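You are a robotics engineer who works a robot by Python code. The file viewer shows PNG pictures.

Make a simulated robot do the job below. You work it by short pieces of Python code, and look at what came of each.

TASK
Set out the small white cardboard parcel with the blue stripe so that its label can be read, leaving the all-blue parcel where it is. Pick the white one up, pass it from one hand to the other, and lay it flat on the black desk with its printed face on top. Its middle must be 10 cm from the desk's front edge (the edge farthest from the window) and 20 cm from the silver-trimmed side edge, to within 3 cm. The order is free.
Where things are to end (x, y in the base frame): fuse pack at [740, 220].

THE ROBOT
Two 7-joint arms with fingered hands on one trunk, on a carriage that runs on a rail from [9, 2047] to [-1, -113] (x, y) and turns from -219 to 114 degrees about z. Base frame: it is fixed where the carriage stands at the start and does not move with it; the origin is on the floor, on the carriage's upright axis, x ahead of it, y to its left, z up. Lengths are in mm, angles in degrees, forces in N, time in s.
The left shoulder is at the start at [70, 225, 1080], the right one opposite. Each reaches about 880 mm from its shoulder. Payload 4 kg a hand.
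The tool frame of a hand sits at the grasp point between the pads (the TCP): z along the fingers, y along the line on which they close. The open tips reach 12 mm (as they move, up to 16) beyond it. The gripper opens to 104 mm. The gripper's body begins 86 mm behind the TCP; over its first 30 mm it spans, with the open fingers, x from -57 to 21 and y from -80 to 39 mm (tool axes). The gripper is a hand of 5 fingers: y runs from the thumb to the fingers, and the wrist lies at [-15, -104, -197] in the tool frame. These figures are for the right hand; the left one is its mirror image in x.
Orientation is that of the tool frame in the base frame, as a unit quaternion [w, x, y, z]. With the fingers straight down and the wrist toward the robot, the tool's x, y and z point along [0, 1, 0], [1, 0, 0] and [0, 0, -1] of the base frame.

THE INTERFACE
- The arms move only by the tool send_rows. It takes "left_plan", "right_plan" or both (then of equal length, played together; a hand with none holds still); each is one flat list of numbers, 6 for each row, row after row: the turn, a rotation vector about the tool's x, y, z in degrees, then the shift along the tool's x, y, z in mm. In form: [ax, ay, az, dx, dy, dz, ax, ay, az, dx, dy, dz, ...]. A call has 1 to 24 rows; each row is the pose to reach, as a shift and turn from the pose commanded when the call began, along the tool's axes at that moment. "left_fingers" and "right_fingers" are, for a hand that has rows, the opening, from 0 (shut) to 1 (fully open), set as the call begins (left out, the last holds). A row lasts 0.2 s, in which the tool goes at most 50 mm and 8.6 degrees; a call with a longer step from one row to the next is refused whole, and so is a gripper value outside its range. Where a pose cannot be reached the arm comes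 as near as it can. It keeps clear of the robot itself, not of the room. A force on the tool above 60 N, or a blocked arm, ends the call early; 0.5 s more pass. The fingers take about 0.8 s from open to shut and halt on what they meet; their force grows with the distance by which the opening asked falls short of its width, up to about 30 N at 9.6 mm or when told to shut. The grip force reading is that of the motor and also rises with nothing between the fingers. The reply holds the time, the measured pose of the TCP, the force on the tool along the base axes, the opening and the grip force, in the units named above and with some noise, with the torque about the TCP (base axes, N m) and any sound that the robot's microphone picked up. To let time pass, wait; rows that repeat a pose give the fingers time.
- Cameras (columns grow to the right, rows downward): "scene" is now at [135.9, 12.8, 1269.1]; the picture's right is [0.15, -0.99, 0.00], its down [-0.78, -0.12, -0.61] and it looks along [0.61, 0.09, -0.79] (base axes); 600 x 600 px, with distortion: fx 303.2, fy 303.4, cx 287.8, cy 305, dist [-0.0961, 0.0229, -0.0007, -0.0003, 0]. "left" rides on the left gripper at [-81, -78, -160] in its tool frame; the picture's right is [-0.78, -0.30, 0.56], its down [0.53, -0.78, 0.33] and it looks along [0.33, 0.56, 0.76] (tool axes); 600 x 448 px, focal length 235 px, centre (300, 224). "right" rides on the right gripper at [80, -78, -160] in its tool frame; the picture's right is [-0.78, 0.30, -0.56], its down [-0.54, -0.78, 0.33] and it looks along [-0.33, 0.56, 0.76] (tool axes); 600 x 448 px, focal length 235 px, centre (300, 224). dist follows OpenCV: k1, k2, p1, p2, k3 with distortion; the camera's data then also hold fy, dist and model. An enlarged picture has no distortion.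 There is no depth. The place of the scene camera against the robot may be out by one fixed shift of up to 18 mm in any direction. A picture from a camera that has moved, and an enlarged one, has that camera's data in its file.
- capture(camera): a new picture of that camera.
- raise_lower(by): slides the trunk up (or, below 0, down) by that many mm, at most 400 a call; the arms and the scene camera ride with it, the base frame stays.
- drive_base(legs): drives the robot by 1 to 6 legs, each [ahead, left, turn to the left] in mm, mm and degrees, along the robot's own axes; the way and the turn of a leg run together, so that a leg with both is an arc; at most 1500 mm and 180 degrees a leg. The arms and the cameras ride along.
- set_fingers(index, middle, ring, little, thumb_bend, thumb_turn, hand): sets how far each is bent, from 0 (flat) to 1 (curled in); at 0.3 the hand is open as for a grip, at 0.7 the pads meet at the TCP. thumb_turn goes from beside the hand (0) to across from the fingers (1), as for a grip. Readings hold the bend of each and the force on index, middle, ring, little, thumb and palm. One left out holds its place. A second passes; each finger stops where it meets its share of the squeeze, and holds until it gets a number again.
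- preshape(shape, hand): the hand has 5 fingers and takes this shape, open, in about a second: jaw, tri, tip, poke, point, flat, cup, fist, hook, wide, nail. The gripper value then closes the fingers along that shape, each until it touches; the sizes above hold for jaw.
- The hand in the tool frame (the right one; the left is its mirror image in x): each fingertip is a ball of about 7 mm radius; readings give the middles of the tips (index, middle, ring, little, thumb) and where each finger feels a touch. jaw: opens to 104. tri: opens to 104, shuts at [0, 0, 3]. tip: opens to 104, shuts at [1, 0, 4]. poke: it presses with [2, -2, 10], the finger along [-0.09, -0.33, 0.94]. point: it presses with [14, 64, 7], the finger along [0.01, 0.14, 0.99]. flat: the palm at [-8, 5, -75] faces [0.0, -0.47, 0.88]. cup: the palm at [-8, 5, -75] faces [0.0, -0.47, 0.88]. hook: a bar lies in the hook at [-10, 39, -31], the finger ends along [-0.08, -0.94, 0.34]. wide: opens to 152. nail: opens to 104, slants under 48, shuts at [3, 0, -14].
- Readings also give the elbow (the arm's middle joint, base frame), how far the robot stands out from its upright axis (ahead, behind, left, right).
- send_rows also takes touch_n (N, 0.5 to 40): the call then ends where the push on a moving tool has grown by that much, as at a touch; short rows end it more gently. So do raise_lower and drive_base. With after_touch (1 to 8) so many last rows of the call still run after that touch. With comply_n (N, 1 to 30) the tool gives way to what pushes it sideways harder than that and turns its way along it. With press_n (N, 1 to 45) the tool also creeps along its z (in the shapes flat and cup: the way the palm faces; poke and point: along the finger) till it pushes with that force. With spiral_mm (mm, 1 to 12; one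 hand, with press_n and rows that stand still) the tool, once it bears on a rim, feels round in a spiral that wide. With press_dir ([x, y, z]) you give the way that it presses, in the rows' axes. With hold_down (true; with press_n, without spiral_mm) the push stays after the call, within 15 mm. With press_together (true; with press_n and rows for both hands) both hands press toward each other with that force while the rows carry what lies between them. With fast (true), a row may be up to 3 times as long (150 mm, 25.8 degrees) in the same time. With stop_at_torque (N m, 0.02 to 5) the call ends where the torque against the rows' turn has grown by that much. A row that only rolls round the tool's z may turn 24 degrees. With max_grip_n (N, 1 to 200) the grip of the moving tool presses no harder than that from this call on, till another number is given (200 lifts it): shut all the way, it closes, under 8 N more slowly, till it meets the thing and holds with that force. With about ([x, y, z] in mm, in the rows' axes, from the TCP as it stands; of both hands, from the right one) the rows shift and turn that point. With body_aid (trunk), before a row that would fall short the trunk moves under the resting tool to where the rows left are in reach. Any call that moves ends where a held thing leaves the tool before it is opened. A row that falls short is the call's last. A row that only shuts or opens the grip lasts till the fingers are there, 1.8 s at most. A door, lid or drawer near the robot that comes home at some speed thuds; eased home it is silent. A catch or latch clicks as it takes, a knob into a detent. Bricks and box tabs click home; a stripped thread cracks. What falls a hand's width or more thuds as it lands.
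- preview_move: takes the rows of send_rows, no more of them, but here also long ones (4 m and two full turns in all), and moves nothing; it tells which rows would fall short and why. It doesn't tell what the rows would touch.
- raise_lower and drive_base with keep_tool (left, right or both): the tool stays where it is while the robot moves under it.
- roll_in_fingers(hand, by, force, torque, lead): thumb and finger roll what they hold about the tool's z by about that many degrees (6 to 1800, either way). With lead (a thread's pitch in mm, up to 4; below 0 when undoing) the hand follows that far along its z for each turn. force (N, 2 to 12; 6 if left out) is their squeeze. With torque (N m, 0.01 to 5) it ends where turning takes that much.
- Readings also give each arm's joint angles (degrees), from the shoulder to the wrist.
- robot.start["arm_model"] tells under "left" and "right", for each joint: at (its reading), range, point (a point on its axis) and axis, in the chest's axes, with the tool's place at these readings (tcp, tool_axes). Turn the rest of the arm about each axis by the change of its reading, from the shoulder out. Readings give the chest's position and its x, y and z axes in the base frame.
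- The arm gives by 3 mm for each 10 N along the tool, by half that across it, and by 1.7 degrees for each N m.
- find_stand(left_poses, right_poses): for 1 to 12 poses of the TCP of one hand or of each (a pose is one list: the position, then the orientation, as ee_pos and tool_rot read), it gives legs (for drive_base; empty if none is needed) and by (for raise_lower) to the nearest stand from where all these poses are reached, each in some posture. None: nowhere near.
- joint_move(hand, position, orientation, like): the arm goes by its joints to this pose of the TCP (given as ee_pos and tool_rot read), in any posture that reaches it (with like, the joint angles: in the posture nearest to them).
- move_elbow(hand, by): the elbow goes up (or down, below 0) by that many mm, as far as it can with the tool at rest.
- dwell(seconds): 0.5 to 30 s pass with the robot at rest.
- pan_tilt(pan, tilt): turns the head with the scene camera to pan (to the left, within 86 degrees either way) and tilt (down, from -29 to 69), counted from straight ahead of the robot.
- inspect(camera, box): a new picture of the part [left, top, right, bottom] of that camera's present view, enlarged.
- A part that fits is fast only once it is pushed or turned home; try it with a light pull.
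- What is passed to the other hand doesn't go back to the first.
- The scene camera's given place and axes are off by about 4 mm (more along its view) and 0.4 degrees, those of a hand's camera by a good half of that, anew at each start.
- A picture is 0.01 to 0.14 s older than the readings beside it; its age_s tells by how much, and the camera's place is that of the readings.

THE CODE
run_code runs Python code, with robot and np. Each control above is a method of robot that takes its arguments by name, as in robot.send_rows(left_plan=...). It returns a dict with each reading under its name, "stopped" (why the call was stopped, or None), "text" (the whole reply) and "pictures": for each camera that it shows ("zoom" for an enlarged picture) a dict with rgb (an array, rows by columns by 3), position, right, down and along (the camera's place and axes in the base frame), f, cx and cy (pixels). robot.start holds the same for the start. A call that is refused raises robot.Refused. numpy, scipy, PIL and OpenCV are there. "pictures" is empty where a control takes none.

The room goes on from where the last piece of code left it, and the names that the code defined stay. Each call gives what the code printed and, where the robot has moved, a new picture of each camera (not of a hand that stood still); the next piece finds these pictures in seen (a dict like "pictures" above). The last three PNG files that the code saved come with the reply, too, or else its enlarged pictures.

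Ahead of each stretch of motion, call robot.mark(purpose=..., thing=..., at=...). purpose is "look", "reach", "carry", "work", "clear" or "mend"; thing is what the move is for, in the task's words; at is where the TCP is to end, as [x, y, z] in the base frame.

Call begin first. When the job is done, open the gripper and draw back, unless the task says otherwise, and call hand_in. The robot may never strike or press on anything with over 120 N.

Request:
begin()

```text
The code runs in /workdir/runs/start0.
clock: 0.0
left_ee_pos: [565.6, 258.3, 965.5]
left_tool_rot: [0.0, 0.707, 0.707, 0.0]
left_contact_force: [-0.3, -0.1, 0.3]
left_ft_torque: [0.02, 0.0, 0.01]
left_gripper_width: 103.7
left_gripper_force: 0.0
left_shape: jaw
left_bend: [0.3, 0.3, 0.3, 0.3, 0.3, 0.97]
left_finger forces: [0.1, 0.0, 0.0, 0.0, 0.0, 0.0]
left_fingertips: [[-6.2, 57.9, 3.1], [11.0, 59.1, 4.9], [27.7, 59.9, -1.0], [43.1, 56.5, -19.0], [-0.1, -59.4, 1.6]]
left_joint angles: [55.1, 40.7, -25.8, 112.1, 46.2, -106.3, 35.0]
left_elbow: [296.4, 442.1, 944.2]
right_ee_pos: [509.1, -189.2, 996.2]
right_tool_rot: [0.0, 0.707, 0.707, 0.0]
right_contact_force: [0.3, 0.3, 0.5]
right_ft_torque: [0.0, -0.02, 0.01]
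right_gripper_width: 103.8
right_gripper_force: 0.1
right_shape: jaw
right_bend: [0.3, 0.3, 0.3, 0.3, 0.3, 0.97]
right_finger forces: [0.0, 0.0, 0.1, 0.0, 0.0, 0.0]
right_fingertips: [[5.8, 58.7, 3.1], [-11.2, 58.0, 4.0], [-27.9, 59.5, -0.1], [-42.2, 56.6, -18.9], [0.3, -59.2, 1.9]]
right_joint angles: [76.3, 47.7, -51.1, 122.2, -118.7, 103.7, -120.5]
right_elbow: [304.9, -466.6, 1032.6]
trunk travel left (down, up): [-575.0, 365.0]
robot x, y, heading: [-2.8, -5.7, -0.0]
stands out: [641.0, 228.0, 2267.0, 543.0]
chest position: [-0.8, 0.1, 1079.0]
chest axes: [[1.0, 0.0, 0.0], [0.0, 1.0, 0.0], [0.0, 0.0, 1.0]]
head pan, tilt: [8.5, 52.1]
at 0 s; pictures: scene, right, left
```

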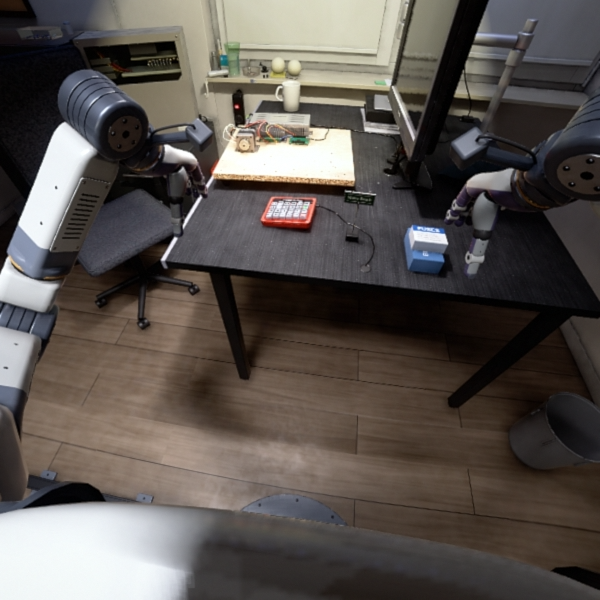

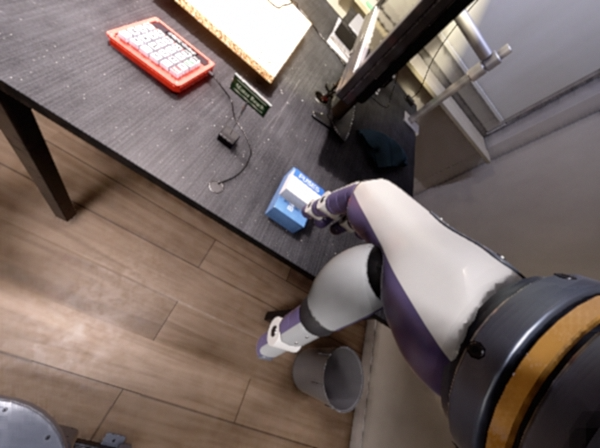

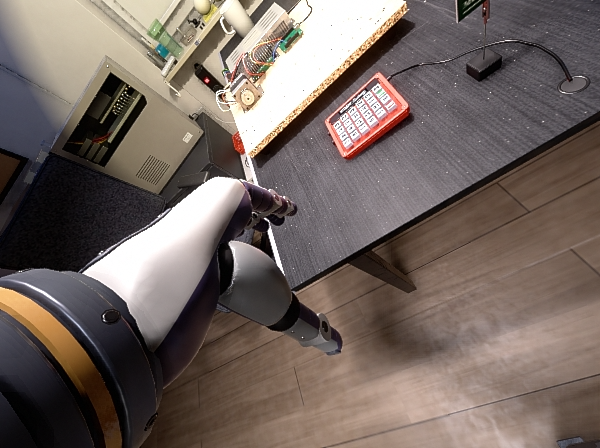

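```python
import numpy as np, json
from PIL import Image
print(robot.start.keys())
for k,v in robot.start['pictures'].items():
    print(k,{a:(b if a!='rgb' else b.shape) for a,b in v.items()})
print(robot.start['arm_model'])
z1=robot.inspect(camera='scene',box=[380,200,480,300])
z2=robot.inspect(camera='right',box=[250,150,350,250])
z3=robot.inspect(camera='scene',box=[140,140,400,320])
for z in (z1,z2,z3):
    print({a:(b if a!='rgb' else b.shape) for a,b in z['pictures']['zoom'].items()})
```

```text
dict_keys(['stopped', 'text', 'clock', 'left_ee_pos', 'left_tool_rot', 'left_contact_force', 'left_ft_torque', 'left_gripper_width', 'left_gripper_force', 'left_shape', 'left_bend', 'left_finger forces', 'left_fingertips', 'left_joint angles', 'left_elbow', 'right_ee_pos', 'right_tool_rot', 'right_contact_force', 'right_ft_torque', 'right_gripper_width', 'right_gripper_force', 'right_shape', 'right_bend', 'right_finger forces', 'right_fingertips', 'right_joint angles', 'right_elbow', 'trunk travel left (down, up)', 'robot x, y, heading', 'stands out', 'chest position', 'chest axes', 'head pan, tilt', 'pictures', 'arm_model'])
scene {'position': array([ 135.9,   12.8, 1269.1]), 'right': array([ 0.1474, -0.9891,  0.    ]), 'down': array([-0.7804, -0.1163, -0.6144]), 'along': array([ 0.6077,  0.0905, -0.789 ]), 'f': 303.2, 'cx': 287.8, 'cy': 305.0, 'fy': 303.4, 'dist': array([-0.0961,  0.0229, -0.0007, -0.0003,  0.    ]), 'model': 'radial', 'age_s': 0.1, 'rgb': (600, 600, 3)}
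right {'position': array([ 432.9, -109.9, 1155.6]), 'right': array([ 0.2965, -0.7756,  0.5574]), 'down': array([-0.7767, -0.5353, -0.3318]), 'along': array([ 0.5557, -0.3346, -0.761 ]), 'f': 234.9, 'cx': 300.0, 'cy': 224.0, 'age_s': 0.113, 'rgb': (448, 600, 3)}
left {'position': array([ 486. ,  178.9, 1124.4]), 'right': array([-0.2969, -0.7757, -0.5568]), 'down': array([-0.7768,  0.5353, -0.3317]), 'along': array([ 0.5554,  0.3341, -0.7616]), 'f': 234.9, 'cx': 300.0, 'cy': 224.0, 'age_s': 0.113, 'rgb': (448, 600, 3)}
{'left': {'at': [55.07, 40.68, -25.81, 112.12, 46.19, -106.28, 35.04], 'range': [[-66.0, 170.0], [-23.0, 147.0], [-147.0, 147.0], [2.0, 144.0], [-164.0, 164.0], [-115.0, 115.0], [-172.0, 172.0]], 'point': [[70.0, 155.0, 0.0], [70.0, 225.0, 0.0], [133.4, 291.5, -44.3], [296.3, 440.0, -136.1], [360.5, 393.2, -68.5], [460.4, 273.2, 83.1], [493.5, 273.2, 39.2]], 'axis': [[0.0, -1.0, 0.0], [0.5726, 0.0, 0.8198], [-0.6217, -0.6519, 0.4342], [0.2318, -0.6827, -0.6929], [-0.459, 0.5513, -0.6967], [-0.4585, -0.8187, -0.3457], [-0.6018, -0.0003, 0.7987]], 'slides': [False, False, False, False, False, False, False], 'tcp': [564.8, 258.3, -114.2], 'tool_axes': [[-0.0002, 1.0, 0.0002], [1.0, 0.0002, -0.0001], [-0.0001, 0.0002, -1.0]]}, 'right': {'at': [76.28, 47.73, -51.1, 122.18, -118.66, 103.66, -120.54], 'range': [[-66.0, 170.0], [-23.0, 147.0], [-147.0, 147.0], [2.0, 144.0], [-164.0, 164.0], [-115.0, 115.0], [-172.0, 172.0]], 'point': [[70.0, -155.0, 0.0], [70.0, -225.0, 0.0], [136.6, -300.5, -16.3], [306.3, -466.1, -44.8], [350.7, -387.4, 7.3], [405.4, -205.2, 113.0], [438.5, -205.2, 69.1]], 'axis': [[0.0, -1.0, 0.0], [-0.2371, 0.0, -0.9715], [0.6534, -0.74, -0.1595], [-0.2669, -0.4224, 0.8663], [0.2515, 0.8372, 0.4857], [-0.6883, 0.5075, -0.5183], [0.6018, 0.0005,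 -0.7987]], 'slides': [False, False, False, False, False, False, False], 'tcp': [509.8, -190.1, -84.3], 'tool_axes': [[-0.0008, 1.0, 0.0], [1.0, 0.0008, 0.0], [0.0, 0.0, -1.0]]}}
{'position': array([ 135.9,   12.8, 1269.1]), 'right': array([ 0.1474, -0.9891,  0.    ]), 'down': array([-0.7804, -0.1163, -0.6144]), 'along': array([ 0.6077,  0.0905, -0.789 ]), 'f': 1671.5, 'cx': -513.1, 'cy': 617.1, 'age_s': 0.1, 'rgb': (600, 600, 3)}
{'position': array([ 432.9, -109.9, 1155.6]), 'right': array([ 0.2965, -0.7756,  0.5574]), 'down': array([-0.7767, -0.5353, -0.3318]), 'along': array([ 0.5557, -0.3346, -0.761 ]), 'f': 1052.6, 'cx': 300.0, 'cy': 331.5, 'age_s': 0.113, 'rgb': (448, 600, 3)}
{'position': array([ 135.9,   12.8, 1269.1]), 'right': array([ 0.1474, -0.9891,  0.    ]), 'down': array([-0.7804, -0.1163, -0.6144]), 'along': array([ 0.6077,  0.0905, -0.789 ]), 'f': 668.9, 'cx': 342.2, 'cy': 473.7, 'age_s': 0.1, 'rgb': (600, 600, 3)}
at 0 s; pictures: 002_zoom.png, 003_zoom.png, 004_zoom.png
```

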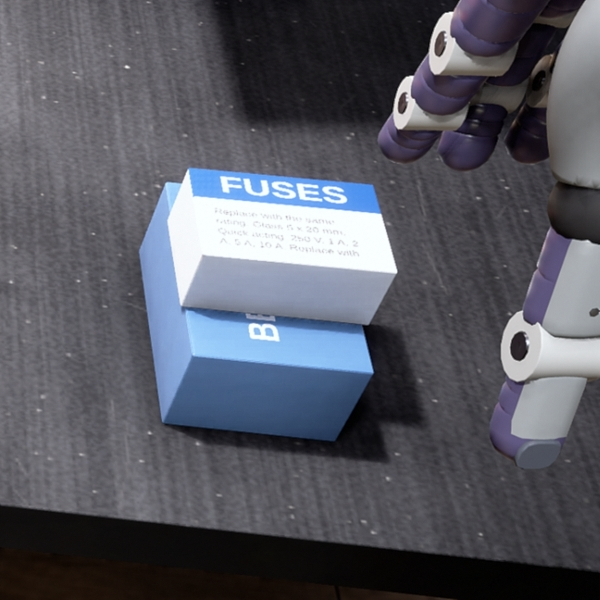

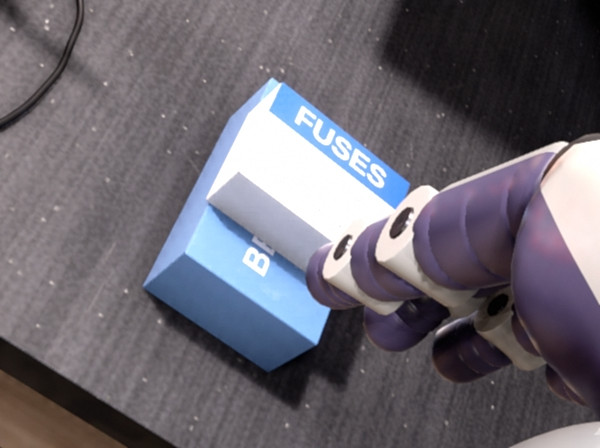

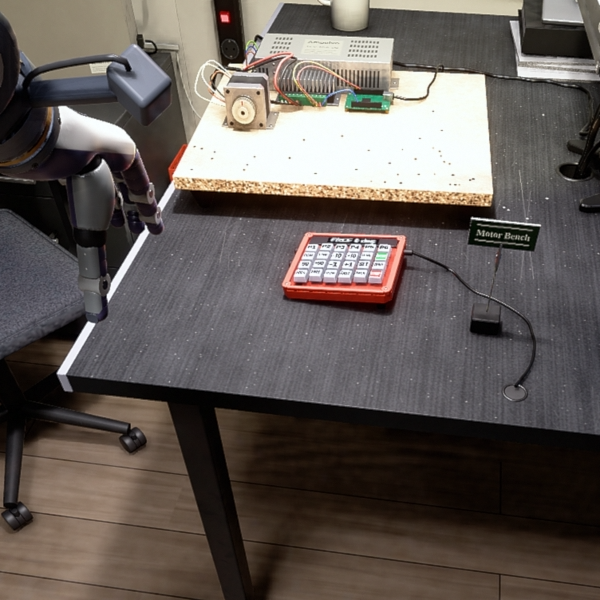

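```python
import cv2
def ray(p,u,v):
    if 'dist' in p and p.get('dist') is not None:
        K=np.array([[p['f'],0,p['cx']],[0,p.get('fy',p['f']),p['cy']],[0,0,1]])
        x,y=cv2.undistortPoints(np.array([[[u,v]]],float),K,np.array(p['dist']))[0,0]
    else:
        x=(u-p['cx'])/p['f'];y=(v-p['cy'])/p['f']
    d=np.array(p['along'])+x*np.array(p['right'])+y*np.array(p['down'])
    return np.array(p['position'],float),d/np.linalg.norm(d)
def tri(*rs):
    A=np.zeros((3,3));b=np.zeros(3)
    for o,d in rs:
        M=np.eye(3)-np.outer(d,d);A+=M;b+=M@o
    X=np.linalg.solve(A,b)
    return X,[float(np.linalg.norm(np.cross(X-o,d))) for o,d in rs]
def onz(p,u,v,z):
    o,d=ray(p,u,v);return o+d*(z-o[2])/d[2]
def proj(p,X):
    r=np.array(X)-p['position'];c=np.array([r@p['right'],r@p['down'],r@p['along']])
    if 'dist' in p:
        K=np.array([[p['f'],0,p['cx']],[0,p.get('fy',p['f']),p['cy']],[0,0,1]])
        return cv2.projectPoints(c[None],np.zeros(3),np.zeros(3),K,np.array(p['dist']))[0][0,0]
    return np.array([p['cx']+p['f']*c[0]/c[2],p['cy']+p['f']*c[1]/c[2]])
np.set_printoptions(precision=1,suppress=True)
Z1,Z2,Z3=[z['pictures']['zoom'] for z in (z1,z2,z3)]
pairs={'w_fl':((190,168),(283,83)),'w_fr':((373,184),(410,184)),'w_nl':((204,255),(239,172)),'w_bnl':((182,306),(207,200)),
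'b_nl':((191,357),(185,253)),'b_nr':((373,373),(318,345)),'b_fl':((166,183),(272,78)),'b_bnl':((163,423),(143,287)),'b_bnr':((335,440),(269,371))}
for k,(a,b) in pairs.items():
    print(k,*tri(ray(Z1,*a),ray(Z2,*b)))
z4=robot.inspect(camera='left',box=[310,50,430,170])
z5=robot.inspect(camera='right',box=[100,0,230,110])
z6=robot.inspect(camera='scene',box=[245,170,345,270])
Z4,Z5,Z6=[z['pictures']['zoom'] for z in (z4,z5,z6)]
```

```text
w_fl [ 839.1 -220.3  771.5] [2.2138591173192417, 2.2138591173192563]
w_fr [ 848.5 -312.3  763.6] [1.0546684860794107, 1.054668486079676]
w_nl [ 765.5 -217.1  778.1] [1.4115379906252095, 1.41153799062519]
w_bnl [ 762.  -215.9  750.9] [1.2996901244276187, 1.299690124427661]
b_nl [ 728.2 -217.2  750.3] [0.5804851558568671, 0.5804851558566531]
b_nr [ 727.2 -297.4  752.1] [1.8478803570190732, 1.8478803570190117]
b_fl [ 872.1 -222.7  738.1] [2.323505904180059, 2.323505904179979]
b_bnl [ 721.2 -214.8  715.3] [0.9242694490831976, 0.9242694490832802]
b_bnr [ 722.7 -294.4  713.9] [1.0827835211898738, 1.0827835211900079]
at 0 s; pictures: 005_zoom.png, 006_zoom.png, 007_zoom.png
```

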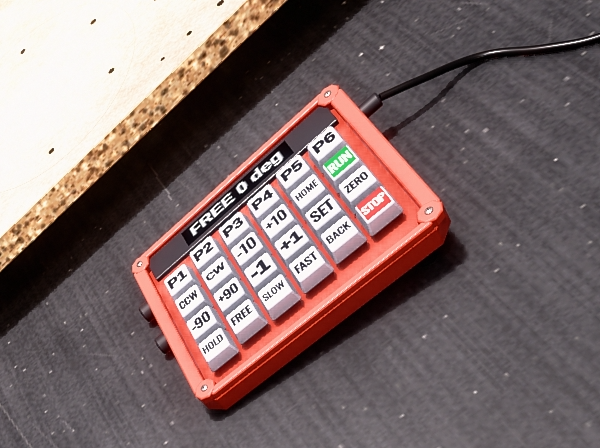

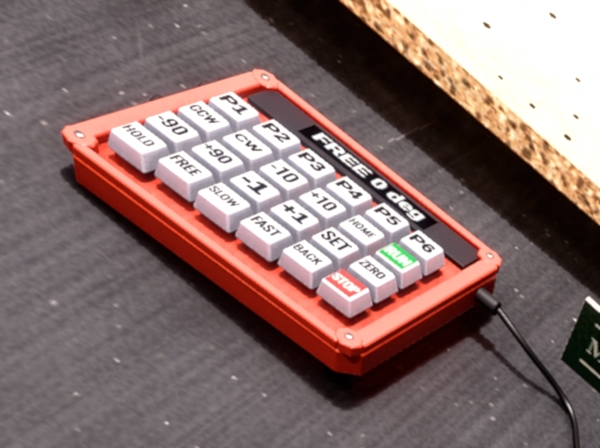

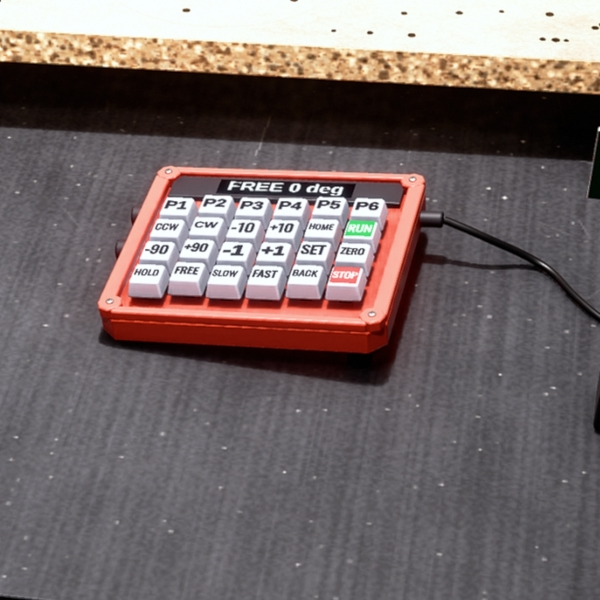

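```python
kp={'FL':((138,264),(264,77),(168,172)),'FR':((328,93),(490,256),(413,179)),'NR':((429,211),(348,337),(371,314)),'NL':((204,388),(79,134),(110,301))}
for k,(a,b,c) in kp.items():
    X,e=tri(ray(Z4,*a),ray(Z5,*b))
    o,d=ray(Z6,*c)
    r=X-o; off=r-d*(r@d)
    print(k,X,np.round(e,1),off, tri(ray(Z4,*a),ray(Z5,*b),ray(Z6,*c)))
z7=robot.inspect(camera='left',box=[440,0,600,120])
z8=robot.inspect(camera='right',box=[180,60,320,200])
z9=robot.inspect(camera='scene',box=[310,180,410,280])
Z7,Z8,Z9=[z['pictures']['zoom'] for z in (z7,z8,z9)]
```

```text
FL [944.1 184.7 762.5] [1.3 1.3] [ 6.8  6.3 12.5] (array([946.8, 183.8, 754.7]), [5.878890309265378, 4.892389095757441, 10.09201583174505])
FR [933.   55.7 777.1] [1.4 1.4] [ 7.3  4.  11.7] (array([936.2,  54.5, 769.1]), [5.797182349851963, 4.284192446181224, 9.16969816374685])
NR [818.   64.7 777.9] [1. 1.] [ 7.1  4.3 10. ] (array([821.1,  63.5, 769.6]), [4.652604959299677, 4.528884262015176, 7.86907522139672])
NL [828.2 192.2 764.5] [0.5 0.5] [ 6.4  6.8 10.8] (array([831. , 191.4, 756.3]), [4.166963614557771, 5.508455455514778, 9.042683962958387])
at 0 s; pictures: 008_zoom.png, 009_zoom.png, 010_zoom.png
```

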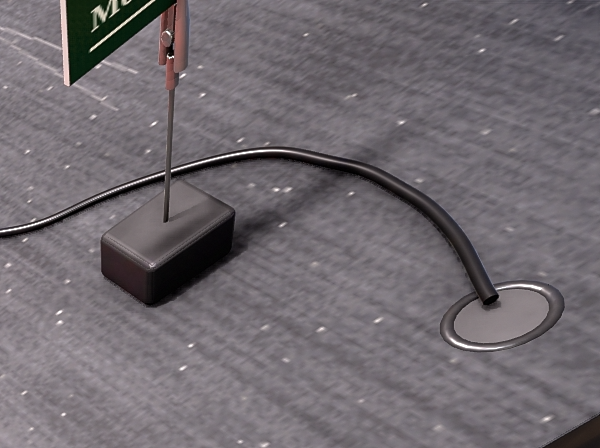

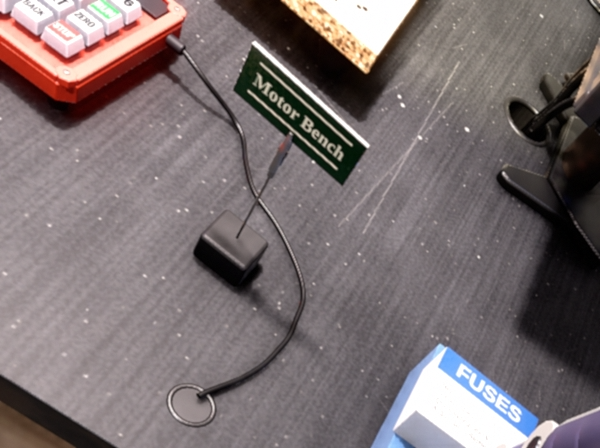

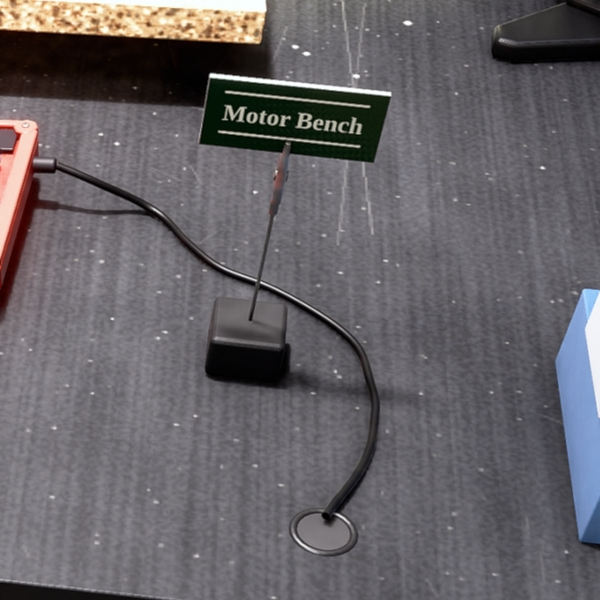

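```python
from scipy.optimize import least_squares
from scipy.spatial.transform import Rotation as Rot
obs=[] # (cam, pic, name, uv)
for k,(a,b,c) in kp.items():
    obs+= [('left',Z4,'kp'+k,a),('right',Z5,'kp'+k,b),('scene',Z6,'kp'+k,c)]
for k,(a,b,c) in {'ring':((502,316),(191,405),(323,532)),'stem':((165,221),(238,236),(251,319)),'sBL':((69,84),(234,89),(199,143)),'sTL':(None,(253,43),(210,75)),'sTR':(None,(369,148),(391,93))}.items():
    if a: obs.append(('left',Z7,k,a))
    obs+= [('right',Z8,k,b),('scene',Z9,k,c)]
for k,(a,b) in pairs.items():
    obs+=[('scene',Z1,k,a),('right',Z2,k,b)]
obs+=[('scene',Z1,'w_nr',(397,272)),('scene',Z1,'w_bnr',(368,324))]
def adj(p,c):
    R=Rot.from_rotvec(np.radians(c[3:6])).as_matrix()
    q=dict(p);q['position']=p['position']+c[:3]
    for k in('right','down','along'):q[k]=R@p[k]
    return q
free=sorted({o[2] for o in obs if not o[2].startswith(('w_','b_'))})
init={n:tri(*[ray(o[1],*o[3]) for o in obs if o[2]==n])[0] for n in free}
def boxpts(pre,cx,cy,yaw,L,W,z0,H):
    R=Rot.from_euler('z',yaw,degrees=True).as_matrix()
    P={}
    for n,(sx,sy) in {'fl':(1,1),'fr':(1,-1),'nl':(-1,1),'nr':(-1,-1)}.items():
        P[pre+n]=np.array([cx,cy,z0+H])+R@np.array([sx*L/2,sy*W/2,0])
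        P[pre+'b'+n]=np.array([cx,cy,z0])+R@np.array([sx*L/2,sy*W/2,0])
    return P
def unpack(x):
    C={'scene':x[0:6],'left':x[6:12],'right':x[12:18]}
    zd=x[18];b=x[19:25];w=x[25:31]
    P={n:x[31+3*i:34+3*i] for i,n in enumerate(free)}
    P.update(boxpts('b_',b[0],b[1],b[2],b[3],b[4],zd,b[5]))
    P.update(boxpts('w_',w[0],w[1],w[2],w[3],w[4],zd+b[5],w[5]))
    return C,P
def res(x):
    C,P=unpack(x);r=[]
    for cam,p,n,uv in obs:
        r+=list((proj(adj(p,C[cam]),P[n])-uv)/1.2)
    r+=list(C['scene'][:3]/10)+list(C['scene'][3:]/0.3)
    for c in('left','right'): r+=list(C[c][:3]/2)+list(C[c][3:]/0.25)
    r.append((P['ring'][2]-x[18]-1.5)/1.5)
    return np.array(r)
x0=np.r_[np.zeros(18),730,780,-255,0,120,80,36,790,-260,0,65,85,27,np.concatenate([init[n] for n in free])]
s=least_squares(res,x0);C,P=unpack(s.x)
cov=np.linalg.inv(s.jac.T@s.jac);sd=np.sqrt(np.diag(cov))
print(s.cost,C);print('desk',s.x[18],sd[18]);print('blue',s.x[19:25],sd[19:25]);print('white',s.x[25:31],sd[25:31])
for n in P:print(n,P[n])
print(np.round(s.fun,1))
zd=s.x[18]
Z3a=adj(Z3,C['scene'])
for uv in [(66,375),(58,374),(300,402),(590,436),(170,190)]: print(uv,onz(Z3a,*uv,zd))
S0=adj(robot.start['pictures']['scene'],C['scene'])
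print(proj(Z3a,[740,220,zd]),proj(S0,[740,220,zd]))
for uv in [(598,312),(420,215),(415,165)]: print(uv,onz(S0,*uv,zd))
```

```text
11.777693961363601 {'scene': array([-2.7,  2.2, 17.3,  0.2, -0. , -0. ]), 'left': array([-0.4, -0.4, -0.3,  0. ,  0.2, -0.2]), 'right': array([ 0.5,  0.3, -0.4,  0.1, -0. ,  0.2])}
desk 748.0408229034538 5.255444744408082
blue [ 760.4 -242.1   -0.2  119.3   74.7   40.8] [4.5 3.8 0.3 1.7 1.  0.7]
white [ 761.9 -242.9   -0.3   59.6   79.2   29.1] [4.5 3.8 0.3 1.  1.1 0.6]
kpFL [935.3 182.6 767.8]
kpFR [924.9  55.7 781.7]
kpNL [822.1 190.3 769.4]
kpNR [812.5  64.6 782. ]
ring [690.1 -95.9 749. ]
sBL [802.6 -23.8 858.1]
sTL [801.3 -23.9 889.8]
sTR [799.7 -96.8 888.9]
stem [802.3 -60.  770. ]
b_fl [ 820.2 -204.9  788.9]
b_bfl [ 820.2 -204.9  748. ]
b_fr [ 820.  -279.6  788.9]
b_bfr [ 820.  -279.6  748. ]
b_nl [ 700.9 -204.5  788.9]
b_bnl [ 700.9 -204.5  748. ]
b_nr [ 700.7 -279.2  788.9]
b_bnr [ 700.7 -279.2  748. ]
w_fl [ 791.9 -203.5  817.9]
w_bfl [ 791.9 -203.5  788.9]
w_fr [ 791.5 -282.7  817.9]
w_bfr [ 791.5 -282.7  788.9]
w_nl [ 732.3 -203.2  817.9]
w_bnl [ 732.3 -203.2  788.9]
w_nr [ 731.9 -282.4  817.9]
w_bnr [ 731.9 -282.4  788.9]
[ 0.4  0.5  0.3 -0.3 -0.1 -0.1  0.2  0.4  0.2 -0.3  0.2 -0.1 -0.1 -0.1
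 -0.  -0.3  0.2  0.4 -0.3 -0.7 -0.3  0.3 -0.1  0.2  0.2  0.5  0.4  0.4
 -0.2 -0.8 -0.2 -0.5 -0.2  1.2 -0.6 -0.3 -0.1 -0.1 -0.4  0.8 -0.2 -0.6
  0.1 -0.3  0.1  0.3  0.1 -0.6  0.2  0.4 -0.7  0.2  0.3  0.  -0.1  0.5
 -0.2 -0.5 -0.3 -0.4  1.1 -0.4 -0.3  0.4  0.3  0.3  1.2 -1.2 -0.2 -0.2
  0.4  0.3 -1.3 -0.4 -0.3 -0.4 -0.6  0.2 -0.4 -0.2  0.2 -0.1  0.4  0.4
  0.   0.4 -0.1  0.5  0.4  0.4 -0.3  0.2  1.7  0.8 -0.  -0.1 -0.2 -0.2
 -0.1  0.   0.7 -0.8  0.2  0.2 -0.2  0.3 -0.1  0.7 -0.3]
(66, 375) [645.4 416.1 748. ]
(58, 374) [645.6 426.  748. ]
(300, 402) [641.6 140.3 748. ]
(590, 436) [ 636.5 -174.9  748. ]
(170, 190) [1054.1  420.   748. ]
[250.5 337.3] [246.4 243.4]
(598, 312) [ 633.4 -660.9  748. ]
(420, 215) [ 946.4 -266.   748. ]
(415, 165) [1266.9 -291.8  748. ]
at 0 s; pictures: none, as the robot has not moved
```

```python
def q2R(q): return Rot.from_quat([q[1],q[2],q[3],q[0]]).as_matrix()
def R2q(R):
    x,y,z,w=Rot.from_matrix(R).as_quat();return [w,x,y,z]
R0=np.array([[0,1,0],[1,0,0],[0,0,-1.]]).T
def ori(tilt,yaw=0,pitch=0):
    # tilt>0: fingers point toward +y
    return Rot.from_euler('z',yaw,degrees=True).as_matrix()@Rot.from_euler('y',pitch,degrees=True).as_matrix()@Rot.from_euler('x',tilt,degrees=True).as_matrix()@R0
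def row(p0,Ra,p,Rb):
    return list(np.degrees(Rot.from_matrix(Ra.T@Rb).as_rotvec()))+list(Ra.T@(np.array(p)-p0))
st=robot.start
cmd={h:(np.array(st[h+'_ee_pos']),q2R(st[h+'_tool_rot'])) for h in('left','right')}
def rows(h,poses): 
    return [float(v) for p,R in poses for v in row(*cmd[h],p,R)]
print(ori(45).T)
for tR,tL in((45,35),(40,30),(35,30),(50,25)):
    Rp=[([762,-300,860],ori(tR)),([762,-265,808],ori(tR)),([750,-265,900],ori(tR)),([680,0,950],ori(tR)),([680,0,950],ori(tR)),([680,0,950],ori(tR)),([650,-150,1000],ori(tR)),([650,-150,1000],ori(tR))]
    l0=cmd['left']
    Lp=[l0,l0,l0,([680,130,1000],ori(-tL)),([680,65,980],ori(-tL)),([680,44,950],ori(-tL)),([680,44,950],ori(-tL)),([740,242,768],ori(-tL))]
    r=robot.preview_move(right_plan=rows('right',Rp),left_plan=rows('left',Lp))
    print(tR,tL,r['text'])
z10=robot.inspect(camera='scene',box=[370,0,600,290])
z11=robot.inspect(camera='right',box=[290,0,500,200])
z12=robot.inspect(camera='scene',box=[100,100,240,240])
```

```text
[[ 0.   0.7  0.7]
 [ 1.   0.   0. ]
 [ 0.   0.7 -0.7]]
45 35 right hand would fall short: row 1, 2, 3 (row 1: joint 7 at its end (1 is at the shoulder); short by 21.0 mm and 3.0 degrees; another posture of the arm reaches the last pose; with body_aid the robot looks for a place from which the rows are in reach)
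left fingertips at the last pose, as now bent (base frame): [[797.0, 235.0, 769.0], [798.0, 249.0, 759.0], [799.0, 265.0, 752.0], [796.0, 288.0, 759.0], [680.0, 241.0, 767.0]]
right fingertips at the last pose, as now bent (base frame): [[709.0, -144.0, 1002.0], [710.0, -156.0, 989.0], [710.0, -171.0, 980.0], [708.0, -195.0, 983.0], [592.0, -149.0, 998.0]]
40 30 right hand would fall short: row 1, 2 (row 1: joint 7 at its end (1 is at the shoulder); short by 15.0 mm and 2.0 degrees; another posture of the arm reaches the last pose; with body_aid the robot looks for a place from which the rows are in reach)
left fingertips at the last pose, as now bent (base frame): [[797.0, 235.0, 769.0], [798.0, 250.0, 759.0], [799.0, 266.0, 754.0], [796.0, 289.0, 763.0], [680.0, 241.0, 767.0]]
right fingertips at the last pose, as now bent (base frame): [[709.0, -144.0, 1001.0], [710.0, -157.0, 989.0], [710.0, -172.0, 982.0], [708.0, -196.0, 986.0], [592.0, -150.0, 998.0]]
35 30 right hand would fall short: row 1, 2 (row 1: joint 7 at its end (1 is at the shoulder); short by 6.0 mm and 1.0 degrees; another posture of the arm reaches the last pose; with body_aid the robot looks for a place from which the rows are in reach)
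left fingertips at the last pose, as now bent (base frame): [[797.0, 235.0, 769.0], [798.0, 250.0, 759.0], [799.0, 266.0, 754.0], [796.0, 289.0, 763.0], [680.0, 241.0, 767.0]]
right fingertips at the last pose, as now bent (base frame): [[709.0, -144.0, 1001.0], [710.0, -157.0, 990.0], [710.0, -174.0, 983.0], [708.0, -197.0, 990.0], [592.0, -150.0, 998.0]]
50 25 right hand would fall short: row 1, 2, 3 (row 1: joint 7 at its end (1 is at the shoulder); short by 27.0 mm and 4.0 degrees; another posture of the arm reaches the last pose; with body_aid the robot looks for a place from which the rows are in reach)
left fingertips at the last pose, as now bent (base frame): [[797.0, 235.0, 768.0], [798.0, 250.0, 760.0], [799.0, 267.0, 756.0], [796.0, 289.0, 767.0], [680.0, 241.0, 767.0]]
right fingertips at the last pose, as now bent (base frame): [[709.0, -145.0, 1002.0], [710.0, -155.0, 989.0], [710.0, -169.0, 978.0], [708.0, -193.0, 979.0], [592.0, -149.0, 998.0]]
at 0 s; pictures: scene, 015_zoom.png, 016_zoom.png, 017_zoom.png
```

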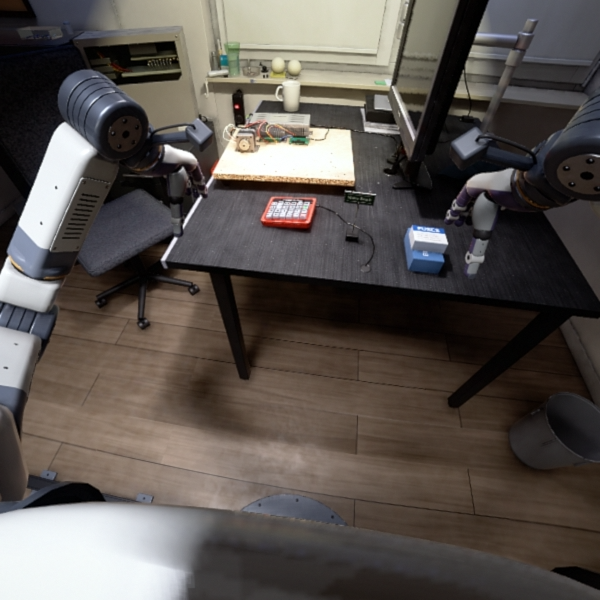

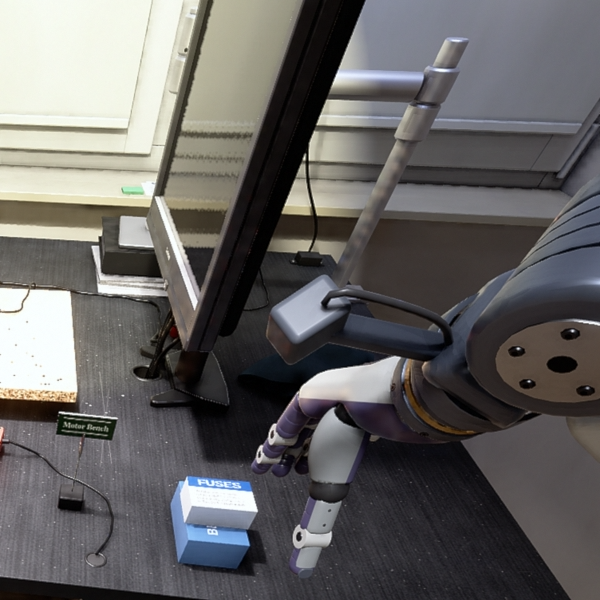

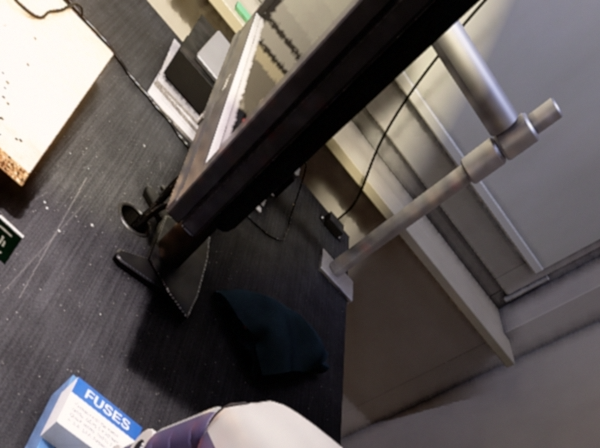

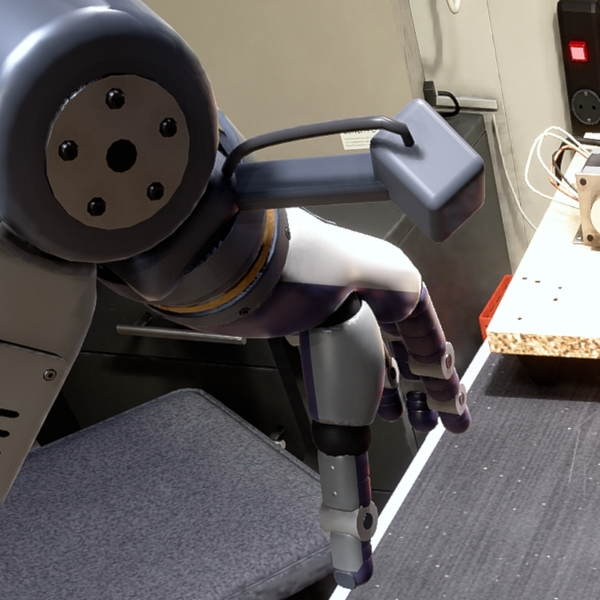

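```python
Z10=adj(z10['pictures']['zoom'],C['scene']);Z11=adj(z11['pictures']['zoom'],C['right'])
print('monitor',tri(ray(Z10,185,350),ray(Z11,168,212)),tri(ray(Z10,210,352),ray(Z11,195,238)),'foot',onz(Z11,188,316,zd),onz(Z11,114,260,zd))
AM=robot.start['arm_model']
def fk(h,q,chest=np.array([-0.8,0.1,1079.])):
    m=AM[h];T=np.eye(4);pts=[]
    for i in range(7):
        a=np.array(m['axis'][i]);a/=np.linalg.norm(a);p=np.array(m['point'][i])
        pts.append((T@np.r_[p,1])[:3]+chest)
        R=Rot.from_rotvec(a*np.radians(q[i]-m['at'][i])).as_matrix()
        Ti=np.eye(4);Ti[:3,:3]=R;Ti[:3,3]=p-R@p;T=T@Ti
    return (T@np.r_[m['tcp'],1])[:3]+chest,T[:3,:3]@np.array(m['tool_axes']).T,pts
def ik(h,p,R,q0,chest=np.array([-0.8,0.1,1079.]),w=0.02):
    rg=np.array(AM[h]['range'])
    def f(q):
        pp,RR,_=fk(h,q,chest)
        return np.r_[pp-p,np.degrees(Rot.from_matrix(RR@R.T).as_rotvec())*5,w*(q-q0)]
    s=least_squares(f,np.clip(q0,rg[:,0]+2.1,rg[:,1]-2.1),bounds=(rg[:,0]+2,rg[:,1]-2))
    return s.x,np.linalg.norm(s.fun[:6]),fk(h,s.x,chest)[2][3]
qR=np.array(AM['right']['at']);qL=np.array(AM['left']['at'])
for dz in(0,-100,-200,100):
  ch=np.array([-0.8,0.1,1079.+dz])
  for t in(30,40,45):
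    print(dz,t,*ik('right',np.array([762,-265,808]),ori(t),qR,ch))
    print('    ho',*ik('right',np.array([680,0,950]),ori(t),qR,ch))
for t in(30,35,40):
    print('L',t,*ik('left',np.array([680,44,950]),ori(-t),qL))
    print('L',t,*ik('left',np.array([740,242,768]),ori(-t),qL))
```

```text
monitor (array([ 939.5, -185.7,  913.1]), [0.04205035926568185, 0.04205035926584614]) (array([ 971.6, -227.9,  898. ]), [0.23398695588814403, 0.23398695588814294]) foot [1106.3 -329.8  748. ] [1085.  -196.9  748. ]
0 30 [  64.8   33.9  -52.1   49.1  -96.9   52.  -170. ] 0.1314040159036463 [ 337.9 -401.2  966.4]
    ho [  70.3   20.2  -52.7   83.3 -127.7   71.5 -119.5] 0.006811384165429437 [ 378.8 -327.3  980.9]
0 40 [  61.3   35.2  -48.3   50.3  -90.1   50.5 -170. ] 13.94010052816453 [ 326.9 -408.6  953.1]
    ho [  65.1   22.2  -48.3   85.  -124.7   64.7 -119. ] 0.0066102553975940295 [ 365.6 -339.4  956.4]
0 45 [  58.2   34.5  -42.1   50.7  -90.    51.5 -170. ] 20.857641167072956 [ 321.7 -406.3  940. ]
    ho [  62.5   22.8  -46.1   85.5 -123.    61.2 -119.1] 0.006766053810180993 [ 358.4 -343.5  943.8]
-100 30 [  69.1   32.7  -40.1   53.4 -107.5   65.7 -164.4] 0.022125336755100523 [ 348.5 -397.6  888.8]
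    ho [  80.9   17.5  -49.9   78.7 -122.3   79.6 -120.5] 0.008288956487700231 [ 395.9 -312.7  939.9]
-100 40 [  66.2   31.8  -33.3   49.8 -101.4   65.2 -168. ] 0.024777767972880404 [ 345.8 -394.5  875.5]
    ho [  75.9   19.9  -45.7   81.6 -119.9   73.4 -118.4] 0.007120906668737737 [ 387.4 -326.9  913.2]
-100 45 [  65.    31.   -29.9   47.7  -98.5   65.2 -169.9] 0.026404635357765327 [ 345.1 -391.7  869.2]
    ho [  73.2   20.7  -43.7   82.8 -118.8   70.1 -117.5] 0.006755638828945958 [ 382.4 -332.4  899.3]
-200 30 [  80.    31.3  -40.2   50.2 -107.9   74.2 -162. ] 0.024385236825427092 [ 364.4 -390.7  842.3]
    ho [  92.9   13.2  -47.6   68.1 -117.8   85.6 -123.7] 0.012691976124025858 [ 402.4 -288.2  909.3]
-200 40 [  76.9   31.4  -34.4   48.2 -102.5   72.8 -163.1] 0.025686006260496927 [ 361.1 -392.6  827.8]
    ho [  87.9   16.   -43.7   72.5 -115.7   80.2 -120. ] 0.010315533066872641 [ 400.1 -305.3  881.4]
-200 45 [  75.3   31.3  -31.4   47.1  -99.8   72.3 -163.7] 0.02640503526924216 [ 359.8 -392.5  820.3]
    ho [  85.3   17.1  -41.8   74.5 -114.7   77.3 -118.3] 0.009328888512825624 [ 398.1 -312.3  866.7]
100 30 [  61.3   33.5  -65.3   46.7  -90.1   37.7 -170. ] 20.7319912132573 [ 330.6 -397.4 1045.2]
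    ho [  60.9   21.1  -55.7   82.4 -133.2   61.9 -120. ] 0.007435874817319357 [ 357.2 -331.8 1031.9]
100 40 [  55.1   33.8  -53.4   49.   -90.    39.6 -170. ] 39.251255196340814 [ 315.2 -400.5 1022.1]
    ho [  56.    22.7  -51.    82.9 -128.8   54.5 -121.5] 0.007968662160278549 [ 341.2 -341.6 1010.6]
100 45 [  52.2   33.3  -47.3   49.7  -90.    40.8 -170. ] 48.328239845143926 [ 308.3 -399.2 1010.4]
    ho [  53.5   23.1  -48.7   82.8 -126.1   50.9 -123. ] 0.008478729192696748 [ 333.1 -344.4  999.9]
L 30 [ 58.3  13.3 -28.8  85.4  40.7 -83.8  45.6] 0.004789528837753238 [361.7 294.1 918.8]
L 30 [ 48.7  23.2 -18.5  57.   55.1 -62.3   8.1] 0.015875858688650272 [318.3 353.2 885.3]
L 35 [ 56.   13.6 -26.3  86.   42.9 -81.2  45.8] 0.004543714322919899 [355.  296.2 908. ]
L 35 [ 48.2  22.4 -14.9  54.6  58.8 -62.3   5.1] 0.017499993989472436 [317.7 349.9 882.5]
L 40 [ 53.7  13.6 -23.7  86.5  45.1 -78.6  45.8] 0.004424754076507032 [347.9 297.2 897.2]
L 40 [ 47.9  21.5 -11.3  51.8  62.2 -62.6   2.1] 0.01945728309161642 [318.1 345.8 880.5]
at 0 s; pictures: none, as the robot has not moved
```

```python
robot.mark(purpose='reach',thing='small white cardboard parcel with the blue stripe',at=[762,-263,806])
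r=robot.raise_lower(by=-130)
r=robot.preshape(shape='tri',hand='right')
print(r['text'])
```

```text
clock: 3.1
left_ee_pos: [564.5, 256.9, 835.8]
left_tool_rot: [0.0, 0.707, 0.707, 0.0]
left_contact_force: [1.1, -0.7, 0.4]
left_ft_torque: [-0.02, -0.02, 0.0]
left_gripper_width: 103.7
left_gripper_force: 0.1
left_shape: jaw
left_bend: [0.3, 0.3, 0.3, 0.3, 0.3, 0.97]
left_finger forces: [0.0, 0.1, 0.0, 0.0, 0.0, 0.1]
left_fingertips: [[-6.2, 57.9, 3.1], [11.0, 59.1, 4.9], [27.7, 59.9, -1.0], [43.1, 56.5, -19.0], [-0.1, -59.4, 1.6]]
left_joint angles: [55.0, 40.6, -25.8, 112.1, 46.1, -106.2, 35.0]
left_elbow: [297.1, 439.3, 812.6]
right_ee_pos: [508.6, -190.4, 866.5]
right_tool_rot: [0.0, 0.707, 0.707, 0.0]
right_contact_force: [0.0, -0.8, -0.4]
right_ft_torque: [0.04, 0.01, -0.02]
right_gripper_width: 101.9
right_gripper_force: 0.0
right_shape: tri
right_bend: [0.31, 0.3, 0.92, 0.92, 0.3, 0.97]
right_finger forces: [0.0, 0.0, 0.1, 0.0, 0.1, 0.0]
right_fingertips: [[9.2, 57.5, 2.9], [-8.9, 59.6, 4.1], [-24.0, -7.5, -50.4], [-37.7, -9.2, -56.8], [0.3, -59.2, 1.9]]
right_joint angles: [76.2, 47.7, -51.1, 122.2, -118.8, 103.7, -120.5]
right_elbow: [305.1, -465.0, 904.9]
trunk travel left (down, up): [-445.0, 495.0]
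robot x, y, heading: [-2.8, -5.7, -0.0]
stands out: [641.0, 228.0, 2267.0, 543.0]
chest position: [0.7, 0.6, 950.3]
chest axes: [[1.0, 0.0, 0.0], [0.0, 1.0, 0.0], [0.0, 0.0, 1.0]]
head pan, tilt: [8.5, 52.1]
at 3 s; pictures: scene, right, left
```

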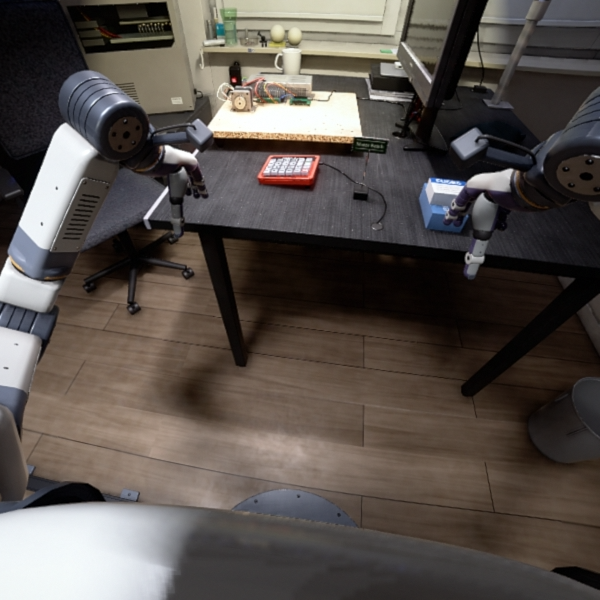

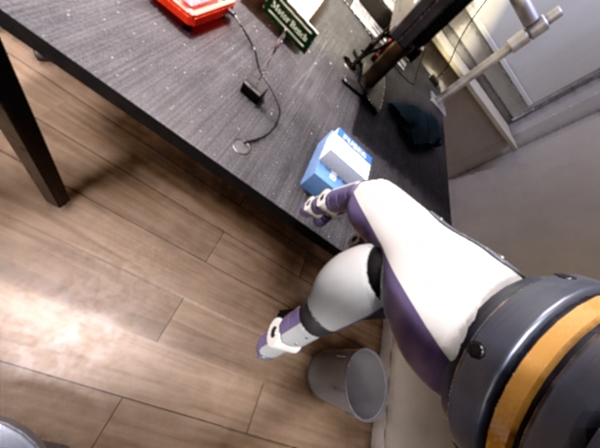

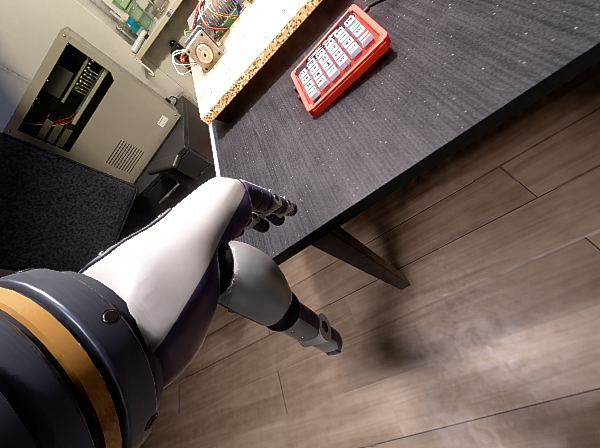

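```python
from scipy.interpolate import CubicSpline, PchipInterpolator
last=r
def sync(r,hs=('left','right')):
    for h in hs: cmd[h]=(np.array(r[h+'_ee_pos'],float),q2R(r[h+'_tool_rot']))
sync(r)
def path(h,wps,n=None,vmax=38,wmax=6.5):
    """smooth eased path from the commanded pose through waypoints"""
    p0,Ra=cmd[h]
    X=np.array([np.r_[p0,0,0,0]]+[np.r_[p,np.degrees(Rot.from_matrix(Ra.T@R).as_rotvec())] for p,R in wps])
    d=np.maximum(np.linalg.norm(np.diff(X[:,:3],axis=0),axis=1)/vmax,np.linalg.norm(np.diff(X[:,3:],axis=0),axis=1)/wmax)
    d=np.maximum(d,1e-3);s=np.r_[0,np.cumsum(d)]
    f=PchipInterpolator(s,X) if len(wps)>1 else (lambda t: X[0]+(X[1]-X[0])*t/s[-1])
    if n is None: n=int(np.ceil(s[-1]*1.3))+1
    t=np.arange(1,n+1)/n
    e=0.45*t+0.55*(3*t**2-2*t**3)
    out=[]
    for u in e:
        x=f(u*s[-1]);out.append((x[:3],Ra@Rot.from_rotvec(np.radians(x[3:])).as_matrix()))
    return out
def brief(r):
    for k in r:
        if k in('stopped','clock') or any(k.endswith(s) for s in('ee_pos','tool_rot','contact_force','ft_torque','gripper_width','gripper_force','finger forces','fingertips','joint angles')): print(k,r[k])
    print([l for l in r['text'].split('\n') if ':' not in l[:28] or 'sound' in l or 'touch' in l])
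def go(plans,**kw):
    global last
    a={h+'_plan':rows(h,P) for h,P in plans.items()}
    r=robot.send_rows(**a,**kw);last=r
    if r['stopped']: sync(r,tuple(plans))
    else:
        for h,P in plans.items(): cmd[h]=(np.array(P[-1][0],float),P[-1][1])
    return r
TR=40;RR=ori(TR,-0.3)
gR=np.array([762,-243-22,804.5])-6*RR[:,2]
preR=gR-62*RR[:,2]
print(gR,preR)
PR=path('right',[([660,-275,890],ori(26)),(preR,RR)])
print(len(PR),np.array([p for p,_ in PR]))
print(robot.preview_move(right_plan=rows('right',PR+[(gR,RR)]))['text'])
za=robot.inspect(camera='scene',box=[400,155,500,255])['pictures']['zoom']
zb=robot.inspect(camera='right',box=[285,115,385,205])['pictures']['zoom']
for z,c in((za,'scene'),(zb,'right')):
    print(c,{n:proj(adj(z,C[c]),P[n]).round() for n in P if n[:2] in('w_','b_')})
```

```text
[ 762.  -268.9  809.1] [ 761.8 -308.7  856.6]
11 [[ 521.6 -199.4  872.1]
 [ 540.1 -211.7  878.4]
 [ 563.1 -226.   883.9]
 [ 589.3 -241.1  887.6]
 [ 617.7 -255.9  889.5]
 [ 647.  -269.5  890. ]
 [ 675.8 -281.3  888.9]
 [ 703.2 -291.3  882.3]
 [ 727.6 -299.2  872.9]
 [ 747.6 -305.   863.7]
 [ 761.8 -308.7  856.6]]
every row is in reach
right fingertips at the last pose, as now bent (base frame): [[821.0, -260.0, 812.0], [822.0, -273.0, 799.0], [755.0, -320.0, 831.0], [754.0, -333.0, 827.0], [704.0, -267.0, 807.0]]
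scene {'b_fl': array([144., 192.]), 'b_bfl': array([111., 278.]), 'b_fr': array([327., 206.]), 'b_bfr': array([285., 292.]), 'b_nl': array([186., 358.]), 'b_bnl': array([147., 445.]), 'b_nr': array([391., 375.]), 'b_bnr': array([341., 462.]), 'w_fl': array([176., 161.]), 'w_bfl': array([150., 228.]), 'w_fr': array([383., 176.]), 'w_bfr': array([349., 243.]), 'w_nl': array([199., 242.]), 'w_bnl': array([170., 310.]), 'w_nr': array([418., 259.]), 'w_bnr': array([381., 327.])}
right {'b_fl': array([288.,  76.]), 'b_bfl': array([220., 142.]), 'b_fr': array([429., 206.]), 'b_bfr': array([355., 260.]), 'b_nl': array([201., 288.]), 'b_bnl': array([128., 349.]), 'b_nr': array([372., 427.]), 'b_bnr': array([290., 473.]), 'w_fl': array([324.,  64.]), 'w_bfl': array([267., 117.]), 'w_fr': array([484., 215.]), 'w_bfr': array([423., 257.]), 'w_nl': array([283., 171.]), 'w_bnl': array([224., 222.]), 'w_nr': array([460., 327.]), 'w_bnr': array([395., 367.])}
at 3 s; pictures: scene, 023_zoom.png, 024_zoom.png
```

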